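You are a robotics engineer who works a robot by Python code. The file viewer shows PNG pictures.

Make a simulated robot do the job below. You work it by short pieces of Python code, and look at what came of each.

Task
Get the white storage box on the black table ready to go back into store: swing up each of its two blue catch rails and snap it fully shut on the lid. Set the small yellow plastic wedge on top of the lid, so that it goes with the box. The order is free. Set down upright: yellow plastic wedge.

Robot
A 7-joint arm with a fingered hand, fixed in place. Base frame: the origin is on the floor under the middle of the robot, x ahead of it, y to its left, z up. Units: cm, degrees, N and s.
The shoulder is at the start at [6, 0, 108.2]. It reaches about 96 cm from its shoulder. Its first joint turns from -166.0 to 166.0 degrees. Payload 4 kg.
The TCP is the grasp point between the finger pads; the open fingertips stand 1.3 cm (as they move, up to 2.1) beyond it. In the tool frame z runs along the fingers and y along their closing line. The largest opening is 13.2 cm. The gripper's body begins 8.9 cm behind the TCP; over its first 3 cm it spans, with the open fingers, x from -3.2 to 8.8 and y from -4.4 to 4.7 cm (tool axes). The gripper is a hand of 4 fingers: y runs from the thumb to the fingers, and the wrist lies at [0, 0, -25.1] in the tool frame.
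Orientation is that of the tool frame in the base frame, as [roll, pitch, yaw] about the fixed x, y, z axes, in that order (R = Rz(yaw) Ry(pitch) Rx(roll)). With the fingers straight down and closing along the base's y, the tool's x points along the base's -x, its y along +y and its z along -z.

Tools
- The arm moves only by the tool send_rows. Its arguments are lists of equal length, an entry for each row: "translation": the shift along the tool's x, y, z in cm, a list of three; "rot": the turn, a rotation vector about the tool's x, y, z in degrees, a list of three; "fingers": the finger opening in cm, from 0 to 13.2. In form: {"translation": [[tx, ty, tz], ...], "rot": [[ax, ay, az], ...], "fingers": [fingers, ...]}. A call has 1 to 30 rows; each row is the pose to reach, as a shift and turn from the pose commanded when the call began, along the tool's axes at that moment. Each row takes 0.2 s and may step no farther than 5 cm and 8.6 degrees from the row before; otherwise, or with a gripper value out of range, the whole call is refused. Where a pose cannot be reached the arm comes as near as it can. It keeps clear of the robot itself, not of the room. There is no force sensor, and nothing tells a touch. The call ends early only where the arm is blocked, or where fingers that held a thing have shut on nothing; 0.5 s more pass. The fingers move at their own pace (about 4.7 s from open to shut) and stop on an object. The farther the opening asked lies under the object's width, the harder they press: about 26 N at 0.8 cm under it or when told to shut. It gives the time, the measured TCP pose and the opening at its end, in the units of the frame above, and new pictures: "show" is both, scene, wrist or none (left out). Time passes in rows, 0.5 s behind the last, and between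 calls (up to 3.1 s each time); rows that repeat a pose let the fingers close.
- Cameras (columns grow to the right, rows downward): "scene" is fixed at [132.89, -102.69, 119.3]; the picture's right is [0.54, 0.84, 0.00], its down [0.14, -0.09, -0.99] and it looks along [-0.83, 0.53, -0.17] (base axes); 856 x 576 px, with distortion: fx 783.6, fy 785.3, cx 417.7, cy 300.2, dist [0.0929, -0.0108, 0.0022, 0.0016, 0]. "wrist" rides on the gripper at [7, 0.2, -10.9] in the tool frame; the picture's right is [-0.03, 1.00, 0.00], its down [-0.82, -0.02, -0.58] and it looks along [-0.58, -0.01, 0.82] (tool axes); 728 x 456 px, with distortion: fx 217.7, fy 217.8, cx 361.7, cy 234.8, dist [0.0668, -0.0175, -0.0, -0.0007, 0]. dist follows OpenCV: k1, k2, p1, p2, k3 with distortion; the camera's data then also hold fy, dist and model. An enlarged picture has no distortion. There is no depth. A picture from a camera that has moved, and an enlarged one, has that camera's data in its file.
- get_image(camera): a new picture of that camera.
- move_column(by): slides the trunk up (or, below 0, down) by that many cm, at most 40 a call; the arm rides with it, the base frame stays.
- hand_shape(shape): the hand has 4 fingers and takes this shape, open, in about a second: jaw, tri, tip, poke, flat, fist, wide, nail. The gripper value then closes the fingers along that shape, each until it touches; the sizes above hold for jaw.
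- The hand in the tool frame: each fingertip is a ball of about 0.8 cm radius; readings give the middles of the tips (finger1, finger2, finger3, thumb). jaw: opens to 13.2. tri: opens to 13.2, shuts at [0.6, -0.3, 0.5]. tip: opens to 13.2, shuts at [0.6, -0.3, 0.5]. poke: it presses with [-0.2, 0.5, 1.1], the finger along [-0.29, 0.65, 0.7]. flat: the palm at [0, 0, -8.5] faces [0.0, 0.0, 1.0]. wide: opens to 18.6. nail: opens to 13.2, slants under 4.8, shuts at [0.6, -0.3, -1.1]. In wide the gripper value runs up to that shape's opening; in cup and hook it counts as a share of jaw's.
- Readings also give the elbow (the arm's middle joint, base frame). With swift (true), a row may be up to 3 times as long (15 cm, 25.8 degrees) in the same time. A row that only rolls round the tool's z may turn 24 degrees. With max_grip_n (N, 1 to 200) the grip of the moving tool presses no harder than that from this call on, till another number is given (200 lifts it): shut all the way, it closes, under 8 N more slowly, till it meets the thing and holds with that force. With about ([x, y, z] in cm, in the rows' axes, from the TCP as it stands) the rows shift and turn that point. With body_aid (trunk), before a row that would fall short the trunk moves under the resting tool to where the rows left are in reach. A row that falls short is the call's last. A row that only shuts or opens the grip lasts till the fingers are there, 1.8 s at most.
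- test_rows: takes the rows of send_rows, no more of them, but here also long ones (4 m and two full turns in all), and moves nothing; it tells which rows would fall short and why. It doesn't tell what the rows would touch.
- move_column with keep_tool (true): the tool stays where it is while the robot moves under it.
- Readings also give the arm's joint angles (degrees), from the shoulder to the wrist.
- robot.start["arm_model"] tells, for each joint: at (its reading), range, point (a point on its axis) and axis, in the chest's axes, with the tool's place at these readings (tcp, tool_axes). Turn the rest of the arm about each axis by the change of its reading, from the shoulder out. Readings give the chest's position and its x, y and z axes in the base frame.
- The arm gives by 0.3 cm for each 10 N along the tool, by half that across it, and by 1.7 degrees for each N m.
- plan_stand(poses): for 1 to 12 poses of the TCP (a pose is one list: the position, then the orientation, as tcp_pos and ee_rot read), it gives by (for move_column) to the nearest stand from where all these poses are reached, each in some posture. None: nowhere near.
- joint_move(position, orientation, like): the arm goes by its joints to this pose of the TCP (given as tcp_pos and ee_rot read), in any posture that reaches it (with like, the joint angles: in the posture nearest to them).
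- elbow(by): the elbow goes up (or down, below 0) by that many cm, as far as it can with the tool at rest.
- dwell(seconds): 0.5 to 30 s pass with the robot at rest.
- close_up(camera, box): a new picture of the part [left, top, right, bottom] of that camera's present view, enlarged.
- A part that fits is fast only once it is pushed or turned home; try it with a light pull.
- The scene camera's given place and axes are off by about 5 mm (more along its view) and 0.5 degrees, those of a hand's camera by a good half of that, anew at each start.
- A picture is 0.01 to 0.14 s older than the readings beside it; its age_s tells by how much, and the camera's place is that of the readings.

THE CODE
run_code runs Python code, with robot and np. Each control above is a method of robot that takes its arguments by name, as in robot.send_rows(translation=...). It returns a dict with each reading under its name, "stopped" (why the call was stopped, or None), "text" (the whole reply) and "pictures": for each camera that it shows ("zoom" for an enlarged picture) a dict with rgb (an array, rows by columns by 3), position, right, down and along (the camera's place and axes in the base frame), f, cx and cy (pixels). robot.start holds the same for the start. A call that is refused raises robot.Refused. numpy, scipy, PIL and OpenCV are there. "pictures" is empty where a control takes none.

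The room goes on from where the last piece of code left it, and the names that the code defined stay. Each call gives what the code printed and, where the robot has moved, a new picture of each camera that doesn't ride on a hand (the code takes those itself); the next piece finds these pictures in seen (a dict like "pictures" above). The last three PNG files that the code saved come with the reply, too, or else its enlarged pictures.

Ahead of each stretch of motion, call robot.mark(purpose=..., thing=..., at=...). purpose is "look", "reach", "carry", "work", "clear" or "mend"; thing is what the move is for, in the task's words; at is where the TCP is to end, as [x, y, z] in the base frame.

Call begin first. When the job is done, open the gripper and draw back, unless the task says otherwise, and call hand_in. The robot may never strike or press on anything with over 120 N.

Request:
begin()

```text
The code runs in /workdir/runs/start0.
time_s: 0.0
tcp_pos: [16.97, -37.49, 111.03]
ee_rot: [-179.9, 0.0, -179.9]
finger_gap: 13.19
shape: jaw
fingertips: [[1.79, 7.34, 0.48], [-1.89, 7.41, 0.59], [-1.81, -7.41, 0.51], [1.83, -7.46, 0.47]]
joint angles: [-38.1, -36.0, -82.4, 106.4, -36.2, 81.1, -126.2]
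elbow: [-8.35, -16.08, 138.47]
trunk travel left (down, up): [-52.7, 6.3]
chest position: [0.04, -0.01, 108.12]
chest axes: [[1.0, 0.0002, -0.0001], [-0.0002, 1.0, 0.0], [0.0001, 0.0, 1.0]]
at 0 s; pictures: scene
```

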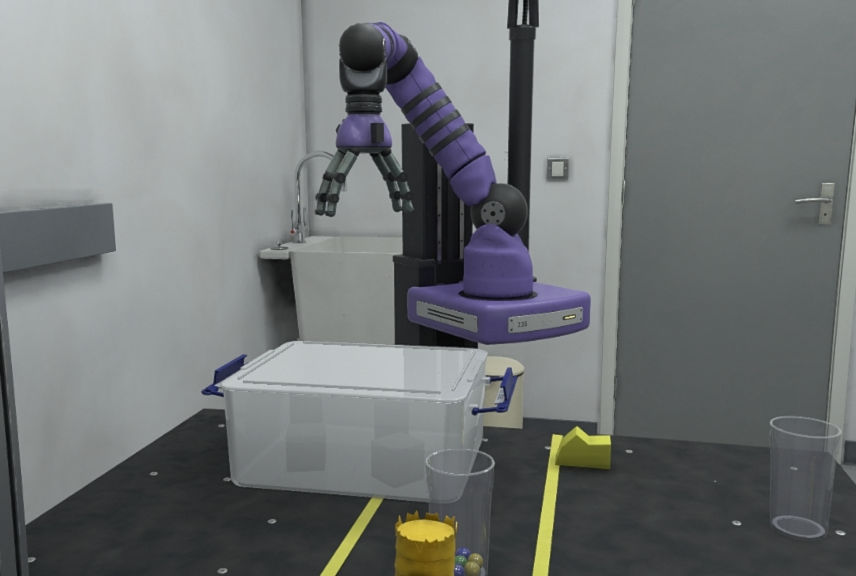

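```python
from PIL import Image
print(robot.start.keys())
print(robot.start['arm_model'])
p=robot.start['pictures']['scene']
print({k:v for k,v in p.items() if k!='rgb'})
w=robot.get_image(camera='wrist')
print(w['text'])
pw=w['pictures']['wrist']
print({k:v for k,v in pw.items() if k!='rgb'})
Image.fromarray(pw['rgb']).resize((1456,912),Image.LANCZOS).save('w0.png')
z1=robot.close_up(camera='scene',box=[440,330,560,430])['pictures']['zoom']
Image.fromarray(z1['rgb']).save('z1.png')
z2=robot.close_up(camera='scene',box=[180,325,300,425])['pictures']['zoom']
Image.fromarray(z2['rgb']).save('z2.png')
print({k:v for k,v in z1.items() if k!='rgb'}, z1['rgb'].shape)
```

```text
dict_keys(['stopped', 'text', 'time_s', 'tcp_pos', 'ee_rot', 'finger_gap', 'shape', 'fingertips', 'joint angles', 'elbow', 'trunk travel left (down, up)', 'chest position', 'chest axes', 'pictures', 'arm_model'])
{'at': [-38.07, -35.98, -82.42, 106.37, -36.16, 81.06, -126.18], 'range': [[-164.0, 164.0], [-84.0, 118.0], [-147.0, 147.0], [2.0, 147.0], [-164.0, 164.0], [-115.0, 115.0], [-172.0, 172.0]], 'point': [[5.99, 0.0, -16.54], [5.99, 0.0, 0.02], [0.87, -4.01, 8.99], [-8.49, -16.07, 30.22], [-0.99, -24.3, 31.59], [16.92, -37.41, 28.14], [16.93, -37.42, 21.14]], 'axis': [[0.0001, 0.0, -1.0], [-0.6167, 0.7872, -0.0001], [-0.4625, -0.3623, 0.8092], [0.5501, 0.5985, 0.5824], [0.7974, -0.5835, -0.1536], [0.5904, 0.8071, -0.0009], [0.0009, -0.0018, -1.0]], 'slides': [False, False, False, False, False, False, False], 'tcp': [16.95, -37.45, 3.0], 'tool_axes': [[-1.0, 0.0001, -0.0009], [0.0001, 1.0, -0.0018], [0.0009, -0.0018, -1.0]]}
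{'position': array([ 132.89, -102.69,  119.3 ]), 'right': array([0.5405, 0.8414, 0.    ]), 'down': array([ 0.1442, -0.0926, -0.9852]), 'along': array([-0.8289,  0.5325, -0.1714]), 'f': 783.6, 'cx': 417.7, 'cy': 300.2, 'fy': 785.3, 'dist': array([ 0.0929, -0.0108,  0.0022,  0.0016,  0.    ]), 'model': 'radial', 'age_s': 0.037}
taken
{'position': array([ 10.18, -37.27, 121.98]), 'right': array([ 0.0248,  0.9997, -0.0027]), 'down': array([ 0.8165, -0.0188,  0.577 ]), 'along': array([ 0.5767, -0.0166, -0.8168]), 'f': 217.7, 'cx': 361.7, 'cy': 234.8, 'fy': 217.8, 'dist': array([ 0.0668, -0.0175, -0.    , -0.0007,  0.    ]), 'model': 'radial', 'age_s': 0.034}
{'position': array([ 132.89, -102.69,  119.3 ]), 'right': array([0.5405, 0.8414, 0.    ]), 'down': array([ 0.1442, -0.0926, -0.9852]), 'along': array([-0.8289,  0.5325, -0.1714]), 'f': 4530.1, 'cx': -45.8, 'cy': -171.1, 'age_s': 0.037} (575, 856, 3)
at 0 s; pictures: w0.png, z1.png, z2.png
```

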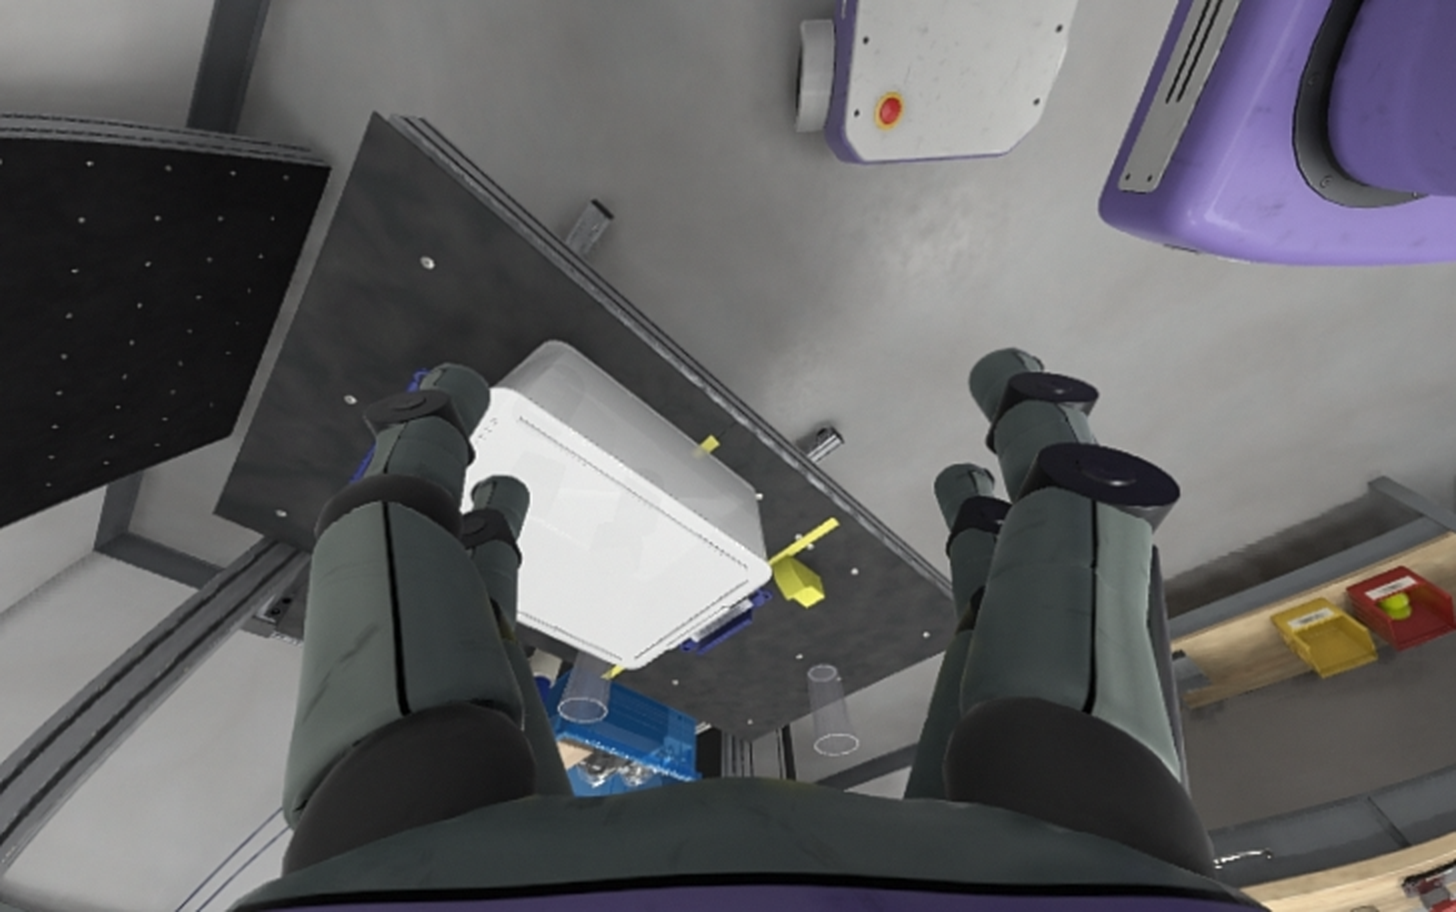

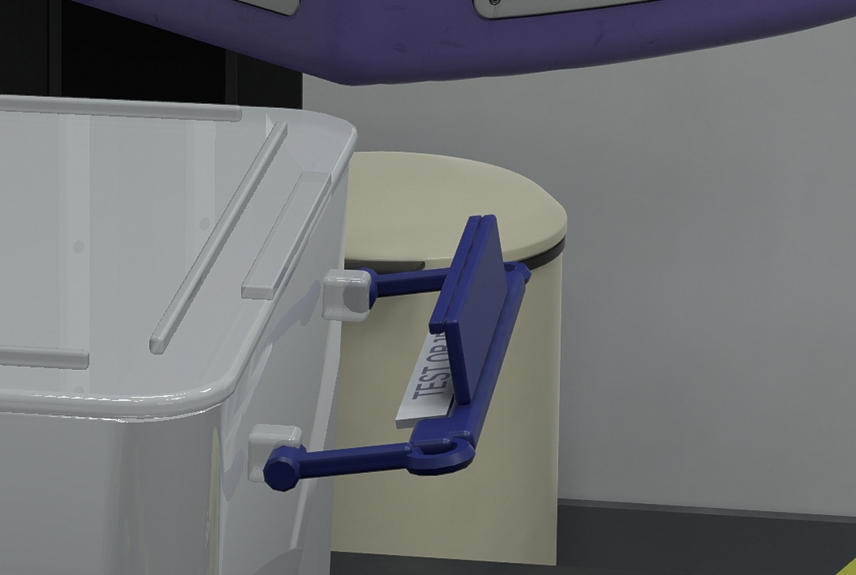

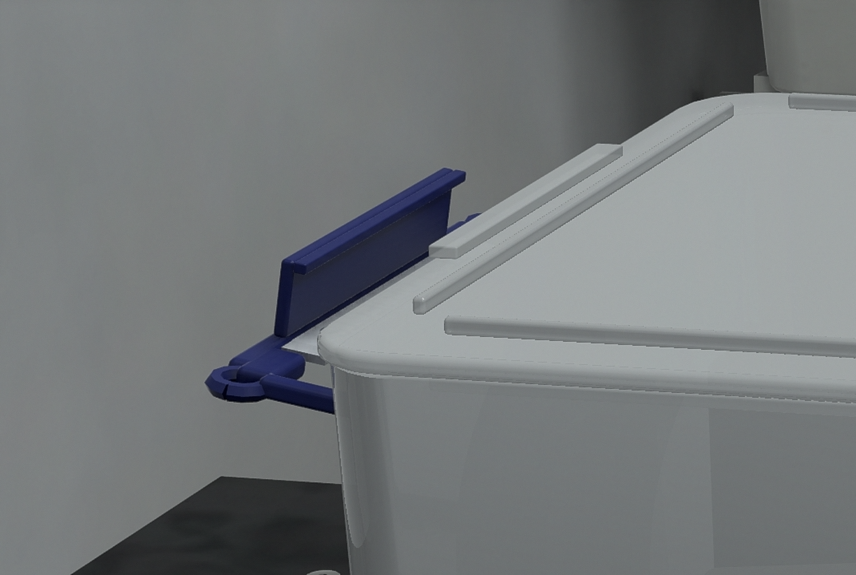

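```python
import cv2, pickle
from scipy.spatial.transform import Rotation as Rot
P={}
P['s0']=p; P['w0']=pw; P['z1']=z1; P['z2']=z2
def zoom(cam,box,name,save=True):
    z=robot.close_up(camera=cam,box=box)['pictures']['zoom']
    P[name]=z
    if save: Image.fromarray(z['rgb']).save(name+'.png')
    return z
def ray(pic,uv):
    if isinstance(pic,str): pic=P[pic]
    fx=pic['f']; fy=pic.get('fy',fx)
    K=np.array([[fx,0,pic['cx']],[0,fy,pic['cy']],[0,0,1.]])
    d=pic.get('dist',None)
    if d is None: d=np.zeros(5)
    n=cv2.undistortPointsIter(np.array([[uv]],float),K,np.array(d,float),None,None,(3,100,1e-9))[0,0]
    v=pic['right']*n[0]+pic['down']*n[1]+pic['along']
    return np.array(pic['position'],float), v/np.linalg.norm(v)
def proj(pic,X):
    if isinstance(pic,str): pic=P[pic]
    X=np.atleast_2d(X)-pic['position']
    x=X@pic['right']/(X@pic['along']); y=X@pic['down']/(X@pic['along'])
    d=pic.get('dist',None)
    if d is not None:
        r2=x*x+y*y; k=1+d[0]*r2+d[1]*r2*r2+d[4]*r2**3
        x,y=x*k+2*d[2]*x*y+d[3]*(r2+2*x*x), y*k+d[2]*(r2+2*y*y)+2*d[3]*x*y
    return np.c_[pic['f']*x+pic['cx'],pic.get('fy',pic['f'])*y+pic['cy']]
def tri(*obs):
    A=np.zeros((3,3));b=np.zeros(3);rs=[]
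    for pic,uv in obs:
        o,v=ray(pic,uv); M=np.eye(3)-np.outer(v,v); A+=M; b+=M@o; rs.append((o,M))
    X=np.linalg.solve(A,b)
    return X.round(2),[round(float(np.linalg.norm(M@(X-o))),2) for o,M in rs]
def onz(pic,uv,z):
    o,v=ray(pic,uv); return (o+v*(z-o[2])/v[2]).round(2)
zoom('scene',[520,400,650,490],'z3')
zoom('wrist',[320,250,440,345],'wz1')
zoom('wrist',[160,150,400,350],'wz2')
```

```text
at 0 s; pictures: z3.png, wz1.png, wz2.png
```

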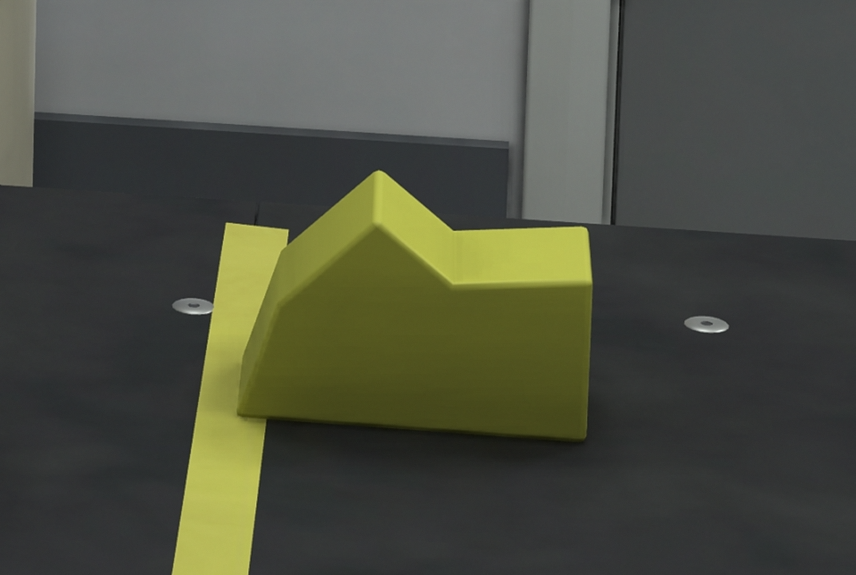

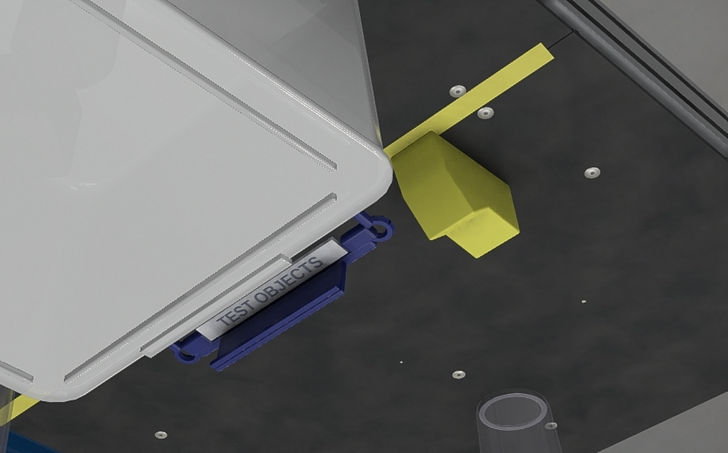

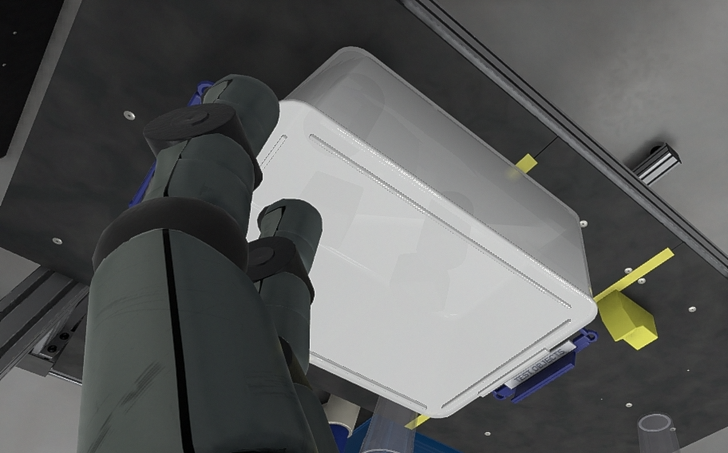

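```python
for n,a,b in [('tape1',('z3',(226,223)),('wz1',(541,43))),('tape2',('z3',(289,230)),('wz1',(554,57))),
 ('screwR',('z3',(706,324)),('wz1',(592,172))),('screwL',('z3',(192,306)),('wz1',(458,91))),
 ('w_tr_near',('z3',(591,284)),('wz1',(478,258))),('w_tr_far',('z3',(586,228)),('wz1',(520,232))),
 ('w_pk_near',('z3',(378,222)),('wz1',(431,239))),('w_pk_far',('z3',(379,171)),('wz1',(474,211))),
 ('sr_near',('z1',(156,346)),('wz1',(66,378))),('sr_far',('z1',(281,124)),('wz1',(335,196))),
 ('cr_near',('z1',(257,290)),('wz1',(146,354))),('cr_far',('z1',(316,174)),('wz1',(288,258))),
 ('hk_near',('z1',(443,322)),('wz1',(213,367))),('hk_far',('z1',(483,216)),('wz1',(342,291))),
 ('ring_near',('z1',(440,450)),('wz1',(187,351))),('ring_far',('z1',(508,268)),('wz1',(380,228))),
 ('lr_far',('z1',(240,112)),('wz1',(336,166))),('lr_near',('z1',(88,357)),('wz1',(32,378))),
 ]:
    print(n,*tri(a,b))
zoom('scene',[190,320,540,520],'z4')
zoom('scene',[380,430,530,576],'z5')
zoom('wrist',[160,170,280,250],'wz3')
```

```text
tape1 [ 48.36 -24.15  79.11] [0.07, 0.07]
tape2 [ 49.48 -23.26  79.07] [0.01, 0.01]
screwR [ 58.96 -19.7   78.96] [0.09, 0.09]
screwL [ 51.89 -28.35  79.02] [0.09, 0.09]
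w_tr_near [ 62.24 -26.81  82.4 ] [0.02, 0.02]
w_tr_far [ 59.91 -24.57  82.46] [0.03, 0.03]
w_pk_near [ 59.13 -29.89  83.42] [0.03, 0.03]
w_pk_far [ 56.8  -27.64  83.44] [0.01, 0.01]
sr_near [ 57.8  -49.09  92.32] [0.28, 0.28]
sr_far [ 44.39 -35.92  92.66] [0.19, 0.19]
cr_near [ 55.69 -44.92  92.43] [0.26, 0.26]
cr_far [ 48.53 -37.94  92.54] [0.2, 0.2]
hk_near [ 58.08 -41.78  91.73] [0.13, 0.13]
hk_far [ 51.83 -35.5   91.88] [0.18, 0.18]
ring_near [ 60.   -43.37  89.6 ] [0.12, 0.12]
ring_far [ 50.19 -33.51  89.82] [0.0, 0.0]
lr_far [ 42.64 -35.89  92.61] [0.19, 0.19]
lr_near [ 57.75 -50.78  92.34] [0.29, 0.29]
at 0 s; pictures: z4.png, z5.png, wz3.png
```

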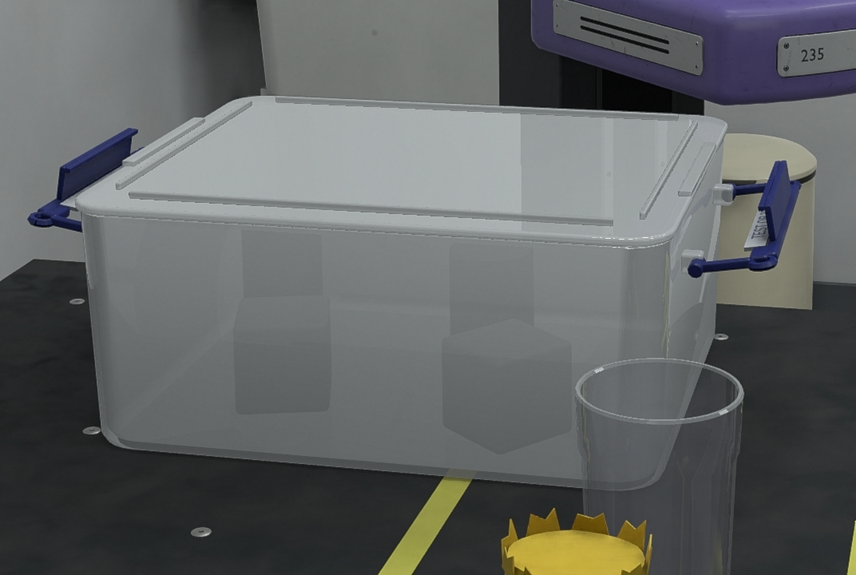

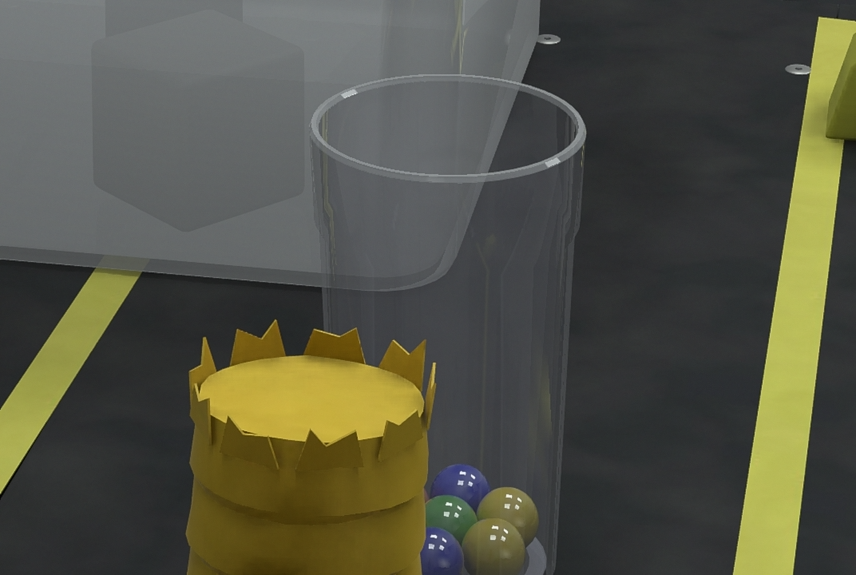

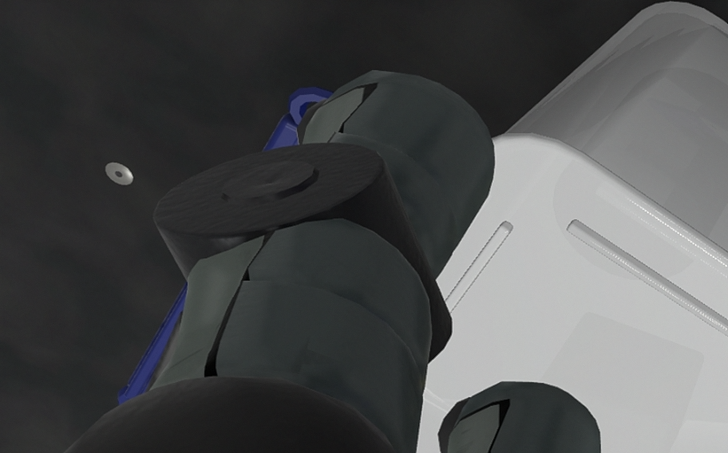

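```python
for n,a,b in [('sl_far',('z2',(727,107)),('wz3',(507,226))),('ll_far',('z2',(791,98)),('wz3',(573,225))),
 ('ringL_far',('z2',(478,220)),('wz3',(311,108)))]:
    print(n,*tri(a,b))
for n,pic,uv in [('sl_far','z2',(727,105)),('sl_near','z2',(419,298)),('cl_near','z2',(443,248)),('cl_far','z2',(610,145)),('ll_near','z2',(447,319)),
  ('sr_near','z1',(156,340)),('sr_far','z1',(281,122)),('cr_near','z1',(257,289)),('cr_far','z1',(316,173))]:
    print(n,onz(pic,uv,92.5))
zoom('scene',[465,355,535,425],'z6')
zoom('scene',[195,345,265,405],'z7')
zoom('wrist',[335,285,395,330],'wz4')
print(P['z6']['f'],P['wz4']['f'])
```

```text
sl_far [ 25.83 -55.62  92.46] [0.62, 0.62]
ll_far [ 25.8  -53.79  92.51] [0.61, 0.61]
ringL_far [ 23.55 -61.65  89.66] [0.67, 0.67]
sl_far [ 24.79 -55.82  92.5 ]
sl_near [ 38.72 -69.33  92.5 ]
cl_near [ 34.85 -67.34  92.5 ]
cl_far [ 27.36 -60.15  92.5 ]
ll_near [ 40.7  -69.42  92.5 ]
sr_near [ 58.1  -49.62  92.5 ]
sr_far [ 43.92 -35.76  92.5 ]
cr_near [ 56.07 -45.5   92.5 ]
cr_far [ 48.56 -38.18  92.5 ]
6478.5 2238.9
at 0 s; pictures: z6.png, z7.png, wz4.png
```

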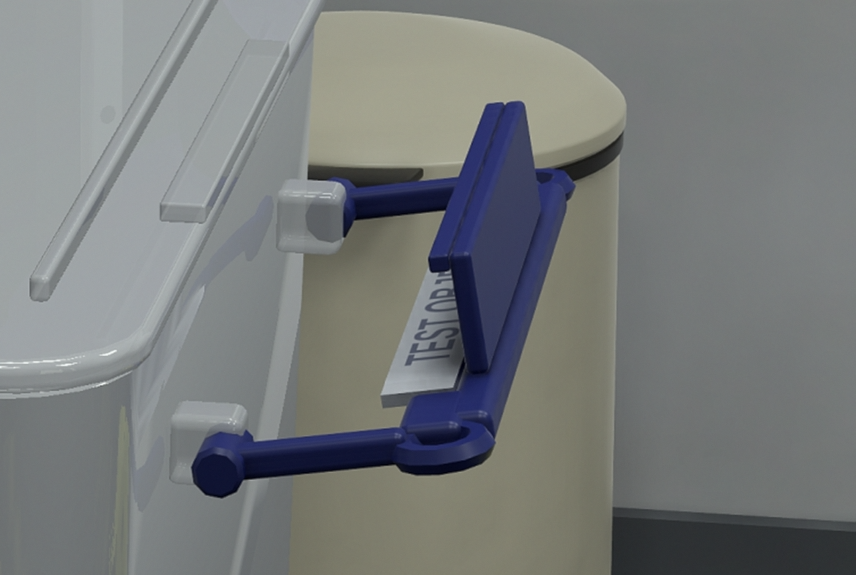

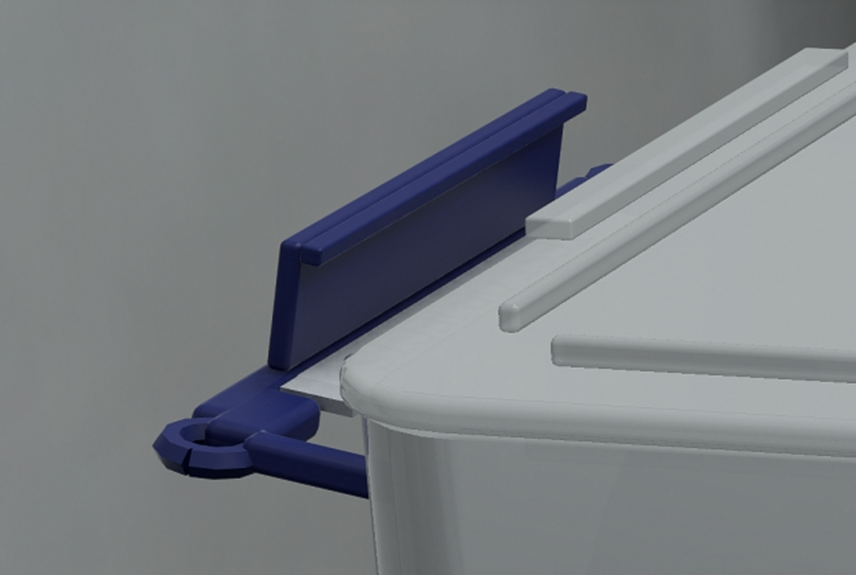

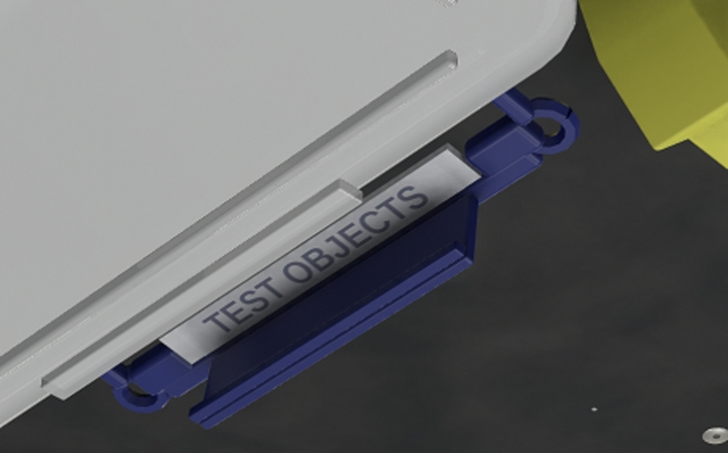

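```python
sc=[(222,425),(153,473),(227,479),(272,521),(222,570),(31,559),(485,439),(629,451),(737,523),(793,468),(840,533)]
for s in sc:
    X=onz('s0',s,79.0); print(s,X,proj('w0',X).round(1))
zoom('scene',[300,130,430,230],'z8')
Image.fromarray(p['rgb']).resize((1712,1152),Image.LANCZOS).save('s0.png')
```

```text
(222, 425) [ 16.86 -64.52  79.  ] [[206.9 126.7]]
(153, 473) [ 30.48 -78.39  79.  ] [[168.3 199.2]]
(227, 479) [ 37.91 -71.04  79.  ] [[219.3 228.2]]
(272, 521) [ 52.48 -70.84  79.  ] [[241.8 273.2]]
(222, 570) [ 59.87 -79.16  79.  ] [[220.9 292.3]]
(31, 559) [ 46.48 -94.47  79.  ] [[136.2 258.5]]
(485, 439) [ 44.33 -33.92  79.  ] [[378.9 246.8]]
(629, 451) [ 58.91 -19.54  79.  ] [[428.2 286. ]]
(737, 523) [ 80.78 -26.3   79.  ] [[399.1 330. ]]
(793, 468) [74.29 -5.63 79.  ] [[465.2 318.6]]
(840, 533) [ 87.85 -18.72  79.  ] [[419.  341.4]]
at 0 s; pictures: z8.png, s0.png
```

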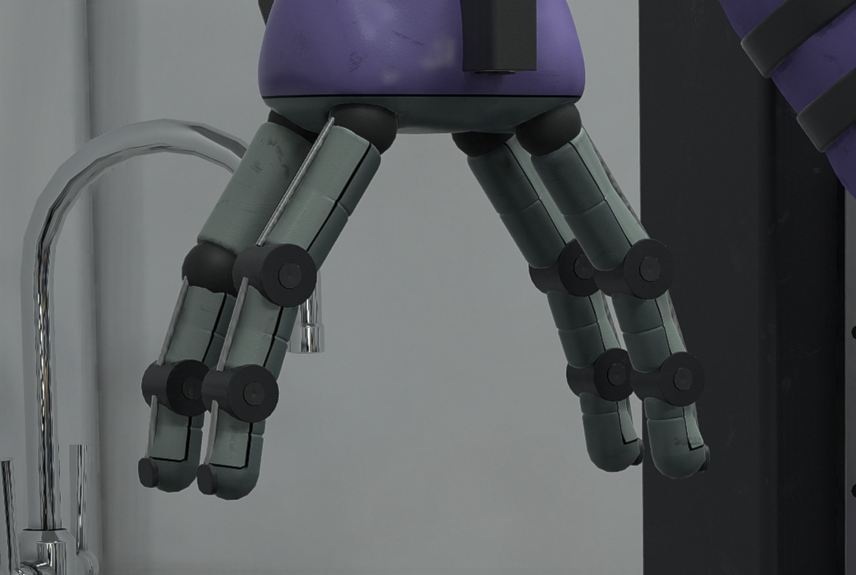

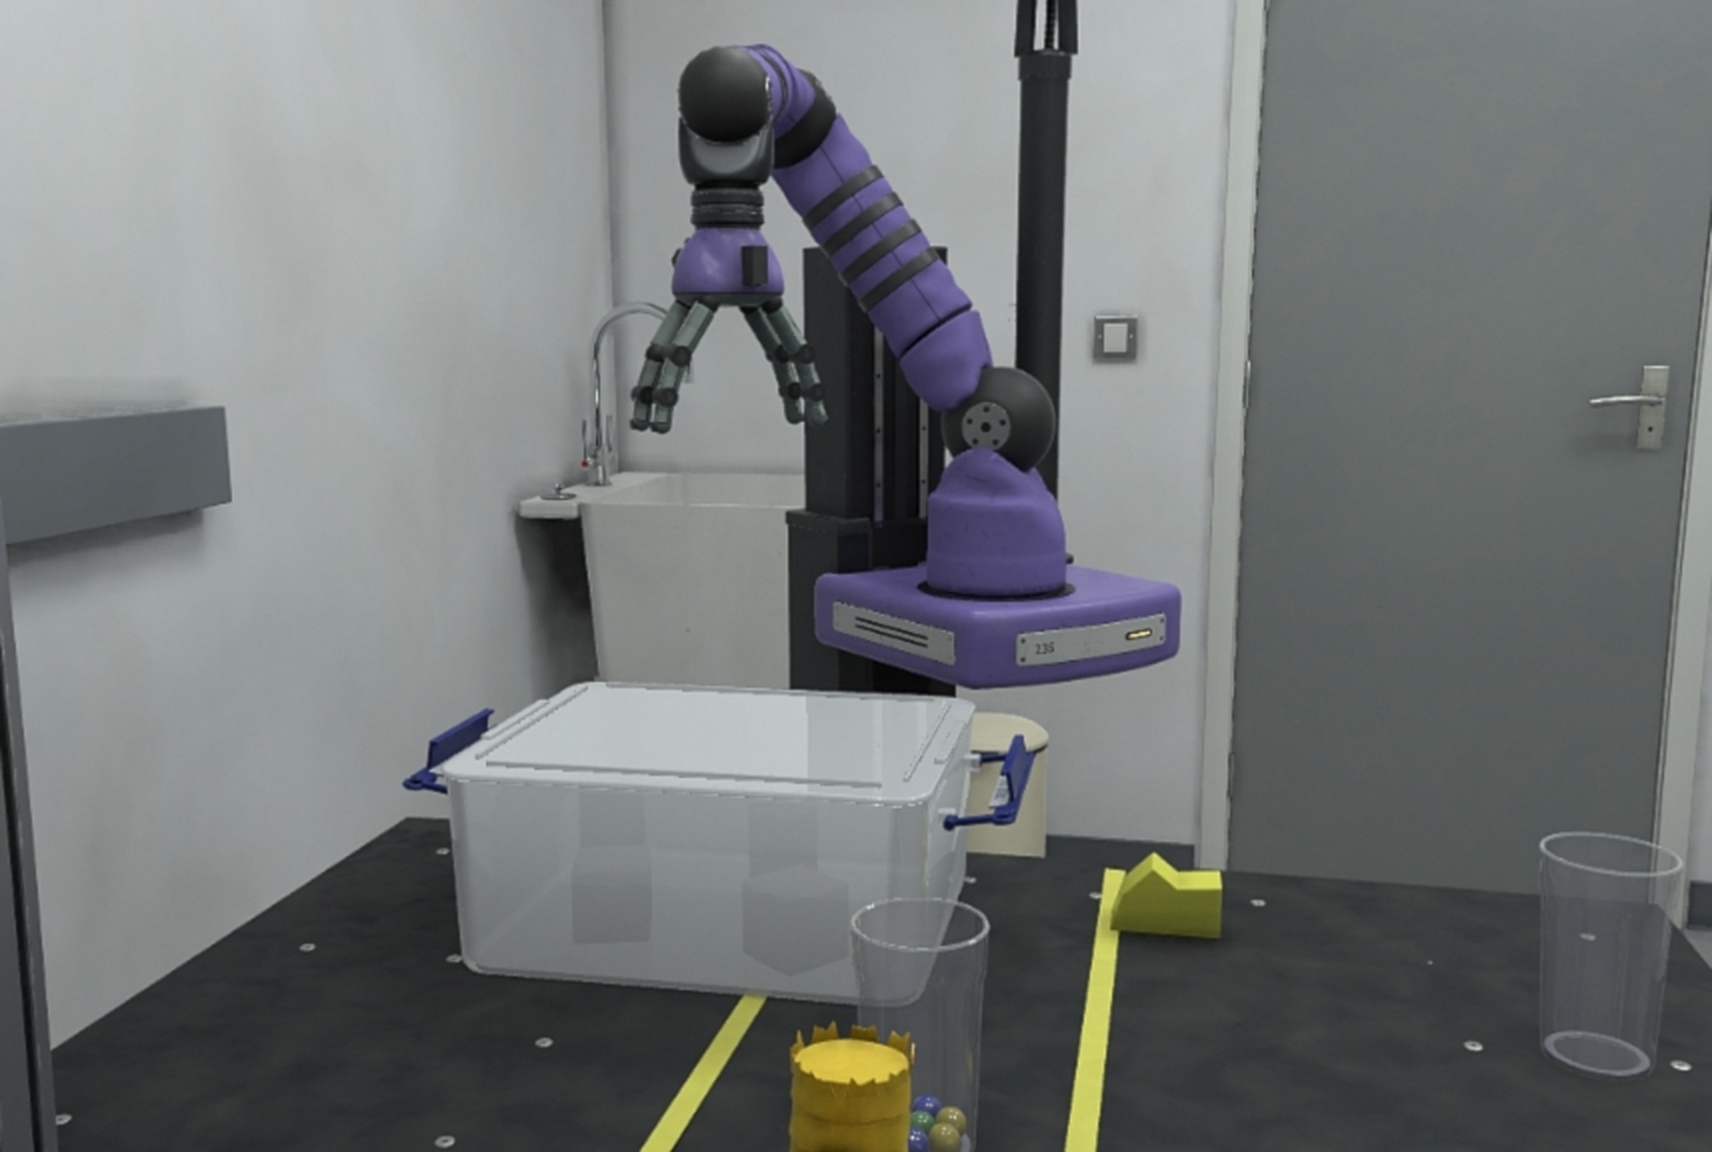

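```python
from scipy import ndimage as ndi
def blob(cam,uv,name,half=8):
    base='s0' if cam=='scene' else 'w0'
    H,W=P[base]['rgb'].shape[:2]
    hw,hh=(60,40) 
    l=min(max(uv[0]-hw,0),W-2*hw); t=min(max(uv[1]-hh,0),H-2*hh)
    z=zoom(cam,[l,t,l+2*hw,t+2*hh],name,save=False)
    o,v=ray(base,uv); c=proj(z,o+50*v)[0]
    g=z['rgb'].astype(float).mean(2)
    r=30
    x0,y0=int(max(c[0]-r,0)),int(max(c[1]-r,0))
    sub=g[y0:int(c[1]+r),x0:int(c[0]+r)]
    bg=np.median(sub); m=ndi.binary_fill_holes(sub>bg+0.35*(sub.max()-bg))
    lab,n=ndi.label(m)
    cs=[(ndi.center_of_mass(lab==i),(lab==i).sum()) for i in range(1,n+1) if (lab==i).sum()>15]
    cs.sort(key=lambda q:np.hypot(q[0][1]+x0-c[0],q[0][0]+y0-c[1]))
    q=cs[0]; out=(q[0][1]+x0,q[0][0]+y0)
    print(name,c.round(1),np.round(out,1),q[1])
    return (name,out)
pairs=[((222,425),(213.5,131)),((153,473),(175,199.5)),((31,559),(140.5,256.5)),((629,451),(427,285.5)),((737,523),(399.5,328)),((793,468),(463,317))]
SCR=[]
for i,(a,b) in enumerate(pairs):
    SCR.append([blob('scene',a,f'ss{i}'),blob('wrist',b,f'ws{i}')])
    print(tri(*SCR[-1]))
zoom('wrist',[440,160,560,270],'wf1')
zoom('wrist',[180,170,300,280],'wf2')
R0=Rot.from_euler('xyz',robot.start['ee_rot'],degrees=True).as_matrix(); T0=np.array(robot.start['tcp_pos'])
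tips=np.array(robot.start['fingertips'])@R0.T+T0
print(proj('z8',tips),proj('wf1',tips),proj('wf2',tips))
```

```text
ss0 [426.1 288. ] [421.5 292. ] 527
ws0 [359.  226.5] [359.6 228. ] 747
(array([ 17.44, -64.33,  78.84]), [0.51, 0.51])
ss1 [426. 288.] [430.2 291.8] 810
ws1 [358.3 228.9] [358.5 230.3] 441
(array([ 30.71, -77.98,  78.69]), [0.46, 0.46])
ss2 [230.3 442.4] [232.3 444.9] 1215
ws2 [360.6 224.9] [360.7 226.5] 260
(array([ 46.32, -94.17,  78.61]), [0.35, 0.35])
ss3 [430.1 287.9] [430.3 288.8] 654
ws3 [367.1 227.5] [368.8 229.5] 176
(array([ 58.98, -19.7 ,  78.97]), [0.1, 0.1])
ss4 [431.1 287.9] [429.2 286.2] 1246
ws4 [364.8 230.4] [366.3 232.2] 107
(array([ 80.43, -25.98,  78.7 ]), [0.14, 0.14])
ss5 [432.  287.2] [442.1 289.9] 479
ws5 [367.9 227.5] [368.1 230.8] 121
(array([74.5 , -5.96, 78.82]), [0.33, 0.33])
[[646.78581564 483.79622696]
 [713.98328265 494.06102841]
 [266.13127692 508.99875964]
 [206.47702945 500.2753403 ]] [[ 350.13356305  107.52580815]
 [ 276.48774527  325.08765479]
 [-660.21167551  343.52927121]
 [-751.43017002  132.12320971]] [[1399.89241833   67.05405684]
 [1326.44104495  284.04148276]
 [ 392.21475796  302.43440845]
 [ 301.23710435   91.58651477]]
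at 0 s; pictures: wf1.png, wf2.png
```

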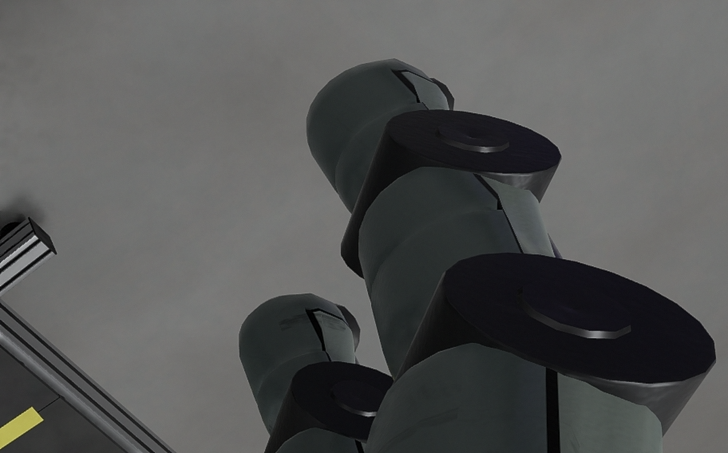

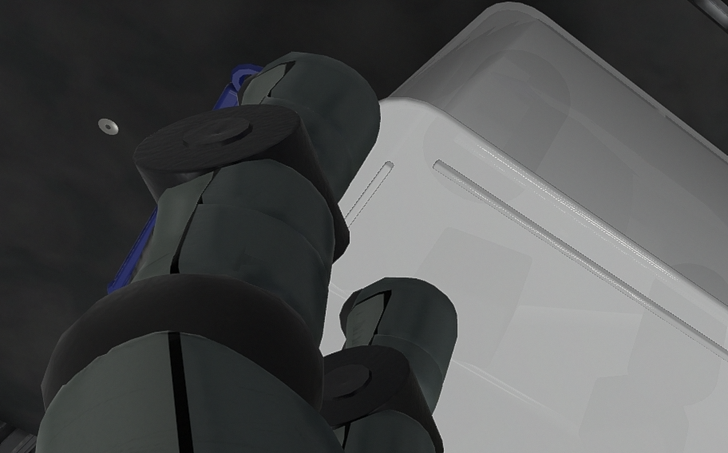

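```python
from scipy.optimize import least_squares
def iswrist(n): return abs(P[n]['position'][0]-132.89)>0.01
def nrm(n,uv):
    pic=P[n]; o,v=ray(n,uv); return np.array([v@pic['right'],v@pic['down']])/(v@pic['along'])
CAL=np.zeros(12)
def cam(n,cal=None):
    cal=CAL if cal is None else cal
    pic=P[n]; Rc=np.c_[pic['right'],pic['down'],pic['along']]
    c=cal[6:] if iswrist(n) else cal[:6]
    return pic['position']+Rc@c[:3], Rc@Rot.from_rotvec(np.radians(c[3:])).as_matrix()
def cpic(n):
    o,Rc=cam(n); q=dict(P[n]); q.update(position=o,right=Rc[:,0],down=Rc[:,1],along=Rc[:,2]); return q
def ctri(*obs): return tri(*[(cpic(n),uv) for n,uv in obs])
FE={}
for i,s in enumerate(SCR): FE[f'scr{i}']=s
for n,a,b in [('tape1',('z3',(226,223)),('wz1',(541,43))),('tape2',('z3',(289,230)),('wz1',(554,57))),
 ('scrL',('z3',(192,306)),('wz1',(458,91))),
 ('w_tr_near',('z3',(591,284)),('wz1',(478,258))),('w_tr_far',('z3',(586,228)),('wz1',(520,232))),
 ('w_pk_near',('z3',(378,222)),('wz1',(431,239))),('w_pk_far',('z3',(379,171)),('wz1',(474,211))),
 ('r_sr_near',('z1',(156,342)),('wz1',(66,378))),('r_sr_far',('z1',(281,123)),('wz1',(335,196))),
 ('cr_near',('z1',(257,290)),('wz1',(146,354))),('cr_far',('z1',(316,174)),('wz1',(288,258))),
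 ('hk_near',('z1',(443,322)),('wz1',(213,367))),('hk_far',('z1',(483,216)),('wz1',(342,291))),
 ('r_lr_far',('z1',(240,109)),('wz1',(336,166))),('r_lr_near',('z1',(88,354)),('wz1',(32,378))),
 ('r_sl_far',('z2',(727,106)),('wz3',(507,226))),('r_ll_far',('z2',(791,96)),('wz3',(573,225)))]: FE[n]=[a,b]
KN=[(tips[0],'z8',(611,447),3),(tips[1],'z8',(677,455),3),(tips[2],'z8',(235,475),3),(tips[3],'z8',(174,467),3),
    (tips[0],'wf1',(370,120),8),(tips[1],'wf1',(292,340),8),(tips[2],'wf2',(404,324),8),(tips[3],'wf2',(314,114),8)]
def BA(verbose=True):
    global CAL,PT
    names=list(FE); X0=np.array([ctri(*FE[n])[0] for n in names])
    OB=[(i,n,nrm(n,uv),2.0/P[n]['f'] if iswrist(n) else 2.5/P[n]['f']) for i,k in enumerate(names) for n,uv in FE[k]]
    KO=[(X,n,nrm(n,uv),s/P[n]['f']) for X,n,uv,s in KN]
    sig=np.array([.4,.4,.7,.4,.4,.4,.25,.25,.3,.25,.25,.25])
    def res(x):
        cal=x[:12]; zt,zr=x[12:14]; X=x[14:].reshape(-1,3); r=list(cal/sig)
        C={n:cam(n,cal) for n in set([o[1] for o in OB]+[o[1] for o in KO])}
        for i,n,m,s in OB:
            q=(X[i]-C[n][0])@C[n][1]; r+=list((q[:2]/q[2]-m)/s)
        for Y,n,m,s in KO:
            q=(Y-C[n][0])@C[n][1]; r+=list((q[:2]/q[2]-m)/s)
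        for i,k in enumerate(names):
            if k.startswith('scr') or k.startswith('tape'): r.append((X[i,2]-zt)/0.04)
            if k.startswith('r_'): r.append((X[i,2]-zr)/0.05)
        return np.array(r)
    s=least_squares(res,np.r_[CAL,79,92.5,X0.ravel()],loss='soft_l1')
    CAL=s.x[:12]; PT={k:s.x[14:].reshape(-1,3)[i] for i,k in enumerate(names)}
    cov=np.linalg.inv(s.jac.T@s.jac); sd=np.sqrt(np.diag(cov))
    print('cal',CAL.round(2),'zt,zr',s.x[12:14].round(2),sd[12:14].round(2),'cost',s.cost,len(s.fun))
    if verbose:
        for i,k in enumerate(names): print(k,PT[k].round(2),sd[14:].reshape(-1,3)[i].round(2),ctri(*FE[k])[1])
BA()
```

```text
cal [ 0.08  0.12 -0.26 -0.42  0.38  0.28 -0.28 -0.32  0.   -0.3   0.12  0.32] zt,zr [78.09 91.75] [0.16 0.11] cost 8.80077907709101 135
scr0 [ 17.58 -64.15  78.09] [0.14 0.15 0.16] [0.01, 0.01]
scr1 [ 30.76 -77.85  78.09] [0.19 0.2  0.16] [0.01, 0.01]
scr2 [ 46.23 -94.11  78.1 ] [0.27 0.27 0.16] [0.01, 0.01]
scr3 [ 60.14 -19.56  78.09] [0.24 0.18 0.16] [0.03, 0.03]
scr4 [ 81.65 -26.15  78.09] [0.32 0.22 0.16] [0.01, 0.01]
scr5 [75.77 -5.78 78.09] [0.3  0.25 0.16] [0.04, 0.04]
tape1 [ 49.38 -23.97  78.09] [0.2  0.15 0.16] [0.02, 0.02]
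tape2 [ 50.53 -23.07  78.09] [0.21 0.15 0.16] [0.02, 0.02]
scrL [ 52.95 -28.29  78.09] [0.21 0.15 0.16] [0.02, 0.02]
w_tr_near [ 63.43 -26.86  81.59] [0.26 0.18 0.16] [0.04, 0.04]
w_tr_far [ 61.09 -24.55  81.63] [0.24 0.17 0.16] [0.01, 0.01]
w_pk_near [ 60.31 -29.94  82.62] [0.24 0.16 0.15] [0.01, 0.01]
w_pk_far [ 57.96 -27.63  82.6 ] [0.23 0.16 0.15] [0.01, 0.01]
r_sr_near [ 58.99 -49.43  91.74] [0.25 0.16 0.11] [0.02, 0.02]
r_sr_far [ 45.55 -35.96  91.76] [0.18 0.12 0.11] [0.01, 0.01]
cr_near [ 56.97 -45.26  91.71] [0.24 0.15 0.12] [0.03, 0.03]
cr_far [ 49.75 -38.09  91.7 ] [0.2  0.13 0.12] [0.01, 0.01]
hk_near [ 59.39 -42.06  91.04] [0.25 0.16 0.13] [0.04, 0.04]
hk_far [ 53.08 -35.65  91.06] [0.22 0.15 0.13] [0.06, 0.06]
r_lr_far [ 43.73 -35.9   91.75] [0.18 0.11 0.11] [0.03, 0.03]
r_lr_near [ 58.92 -51.13  91.74] [0.25 0.16 0.11] [0.03, 0.03]
r_sl_far [ 26.12 -55.52  91.75] [0.12 0.12 0.11] [0.03, 0.03]
r_ll_far [ 26.13 -53.7   91.76] [0.12 0.11 0.11] [0.03, 0.03]
at 0 s; pictures: none, as the robot has not moved
```

```python
a=np.radians(45.15); U=np.array([np.cos(a),np.sin(a),0]); V=np.array([np.sin(a),-np.cos(a),0]); Z=np.array([0,0,1.])
C=(PT['r_sl_far']+PT['r_sr_near'])/2; C[2]=0
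def tob(X): X=np.array(X)-C; return np.array([X@U,X@V,X@Z]).T.round(2)
def frb(u,v,z): return C+u*U+v*V+z*Z
def onv(n,uv,v):
    o,d=ray(cpic(n),uv); return tob(o+d*((v-(o-C)@V)/(d@V)))
def onzb(n,uv,z): return tob(onz(cpic(n),uv,z))
for k in PT: print(k,tob(PT[k]))
print('ring near',tob(ctri(('z6',(443,437)),('wz4',(138,390)))[0]))
print('ring far',tob(ctri(('z6',(545,180)),('wz4',(547,124)))[0]))
print('ringL far',onzb('wz3',(311,108),88.8))
print('plate outer top near',tob(ctri(('z6',(468,252)),('wz4',(207,428)))[0]))
print('plate outer top far',tob(ctri(('z6',(523,102)),('wz4',(474,261)))[0]))
print('label inner near',tob(ctri(('z6',(382,395)),('wz4',(160,339)))[0]))
print('label inner far',onzb('wz4',(448,149),88.6))
for n,uv,v in [('pivot end',(215,472),7.5),('arm start',(245,460),7.0),('arm end',(400,447),7.0),('ring out',(495,443),7.0),('pivot far',(345,205),-6.6),
  ('plate top out',(469,251),4.5),('plate top in',(451,254),4.5),('hook in top',(429,257),4.5),('hook in bot',(430,272),4.5),('plate bot out',(487,371),4.5),('plate bot in',(468,373),4.5),
  ('bar out top',(490,413),6),('bar out bot',(495,435),6),('bar in top',(402,422),6),('cr out top',(207,207),5.1),('cr in top',(161,205),5.1),('cr out bot',(206,222),5.1),('lid edge',(152,345),9.8),('lid edge bot',(135,372),9.8)]:
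    print(n,onv('z6',uv,v))
print('LEFT')
for n,uv,v in [('plate top out',(281,243),4.5),('hook in top',(322,250),4.5),('plate bot out',(268,368),4.5),('ring out',(153,445),7),('ring c',(205,440),7),('arm a',(255,452),7),('arm b',(366,478),7),('cr out top',(526,220),5.1),('cr in top',(573,222),5.1),('bar out top',(195,407),6)]:
    print(n,onv('z7',uv,v))
print('wedge')
for uv in [(238,416),(586,441)]: print(onzb('z3',uv,78.1))
for uv in [(238,416),(586,441),(281,303),(378,222),(453,285),(591,284)]: print(onv('z3',uv,-3.3))
print('glass1 top',tob(ctri(('s0',(460,462)),('w0',(291.5,354.5)))[0]),'glass2 top',tob(ctri(('s0',(805,427)),('w0',(418,372)))[0]))
```

```text
scr0 [-25.89  -9.47  78.09]
scr1 [-26.31   9.54  78.09]
scr2 [-26.93  31.97  78.1 ]
scr3 [ 35.74 -10.75  78.09]
scr4 [46.24  9.15 78.09]
scr5 [56.53 -9.38 78.09]
tape1 [ 25.03 -15.26  78.09]
tape2 [ 26.48 -15.08  78.09]
scrL [24.48 -9.69 78.09]
w_tr_near [32.88 -3.26 81.59]
w_tr_far [32.87 -6.56 81.63]
w_pk_near [28.5  -3.3  82.62]
w_pk_far [28.48 -6.6  82.6 ]
r_sr_near [13.74  9.51 91.74]
r_sr_far [13.82 -9.52 91.76]
cr_near [15.28  5.13 91.71]
cr_far [15.28 -5.04 91.7 ]
hk_near [19.26  4.59 91.04]
hk_far [19.35 -4.4  91.06]
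r_lr_far [ 12.58 -10.85  91.75]
r_lr_near [12.5  10.66 91.74]
r_sl_far [-13.74  -9.51  91.75]
r_ll_far [-12.45 -10.78  91.76]
ring near [19.44  7.17 88.97]
ring far [19.66 -7.   88.92]
ringL far [-19.64  -6.91  88.8 ]
plate outer top near [19.56  4.58 91.1 ]
plate outer top far [19.61 -4.4  91.07]
label inner near [18.36  5.13 88.95]
label inner far [18.74 -4.59 88.6 ]
pivot end [16.11  7.5  88.35]
arm start [16.5  7.  88.4]
arm end [18.82  7.   88.75]
ring out [20.23  7.   88.9 ]
pivot far [16.44 -6.6  88.51]
plate top out [19.57  4.5  91.1 ]
plate top in [19.3   4.5  91.03]
hook in top [18.96  4.5  90.97]
hook in bot [18.98  4.5  90.73]
plate bot out [19.87  4.5  89.22]
plate bot in [19.58  4.5  89.17]
bar out top [20.06  6.   89.04]
bar out bot [20.14  6.   88.7 ]
bar in top [18.74  6.   88.81]
cr out top [15.63  5.1  91.74]
cr in top [14.93  5.1  91.74]
cr out bot [15.62  5.1  91.51]
lid edge [15.47  9.8  90.99]
lid edge bot [15.23  9.8  90.56]
LEFT
plate top out [-19.58   4.5   91.05]
hook in top [-18.96   4.5   90.98]
plate bot out [-19.87   4.5   89.2 ]
ring out [-20.39   7.    88.79]
ring c [-19.61   7.    88.9 ]
arm a [-18.87   7.    88.78]
arm b [-17.23   7.    88.5 ]
cr out top [-15.58   5.1   91.75]
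cr in top [-14.88   5.1   91.75]
bar out top [-20.25   6.    89.05]
wedge
[25.72 -3.3  78.1 ]
[32.91 -3.33 78.1 ]
[25.72 -3.3  78.1 ]
[32.91 -3.3  78.12]
[26.55 -3.3  80.69]
[28.49 -3.3  82.62]
[30.07 -3.3  81.34]
[32.88 -3.3  81.57]
glass1 top [17.36 27.19 89.83] glass2 top [52.39  9.32 89.89]
at 0 s; pictures: none, as the robot has not moved
```

```python
for b in [(165,83),(115,218)]:
    X,e=ctri(('s0',(113,204)),('w0',b)); print(X,tob(X),e)
print('table corners',onzb('w0',(188,56),78.1),onzb('w0',(107,256),78.1),onzb('s0',(203,409),78.1))
for z in (78,90,100): print(z,onzb('w0',(165,83),z),onzb('w0',(115,218),z))
print('shoulder',tob([6,0,108.2]),'tcp',tob(T0),'cam',tob(P['s0']['position']))
zoom('scene',[0,150,260,330],'z9')
zoom('wrist',[0,0,260,330],'wz5')
zoom('wrist',[250,300,450,410],'wz6')
```

```text
[  7.71 -64.84 104.96] [-33.34 -15.98 104.96] [12.75, 12.75]
[ 21.03 -71.98 106.18] [-29.01  -1.5  106.18] [9.3, 9.3]
table corners [-32.55 -17.2   78.1 ] [-32.77  37.04  78.1 ] [-32.53 -16.56  78.1 ]
78 [-34.02 -11.17  78.  ] [-34.01  23.13  78.  ]
90 [-28.1  -17.34  90.  ] [-28.09   7.57  90.  ]
100 [-23.17 -22.48 100.  ] [-23.16  -5.4  100.  ]
shoulder [ 11.42 -62.92 108.2 ] tcp [ -7.42 -28.71 111.03] cam [ 28.11  99.46 119.3 ]
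at 0 s; pictures: z9.png, wz5.png, wz6.png
```

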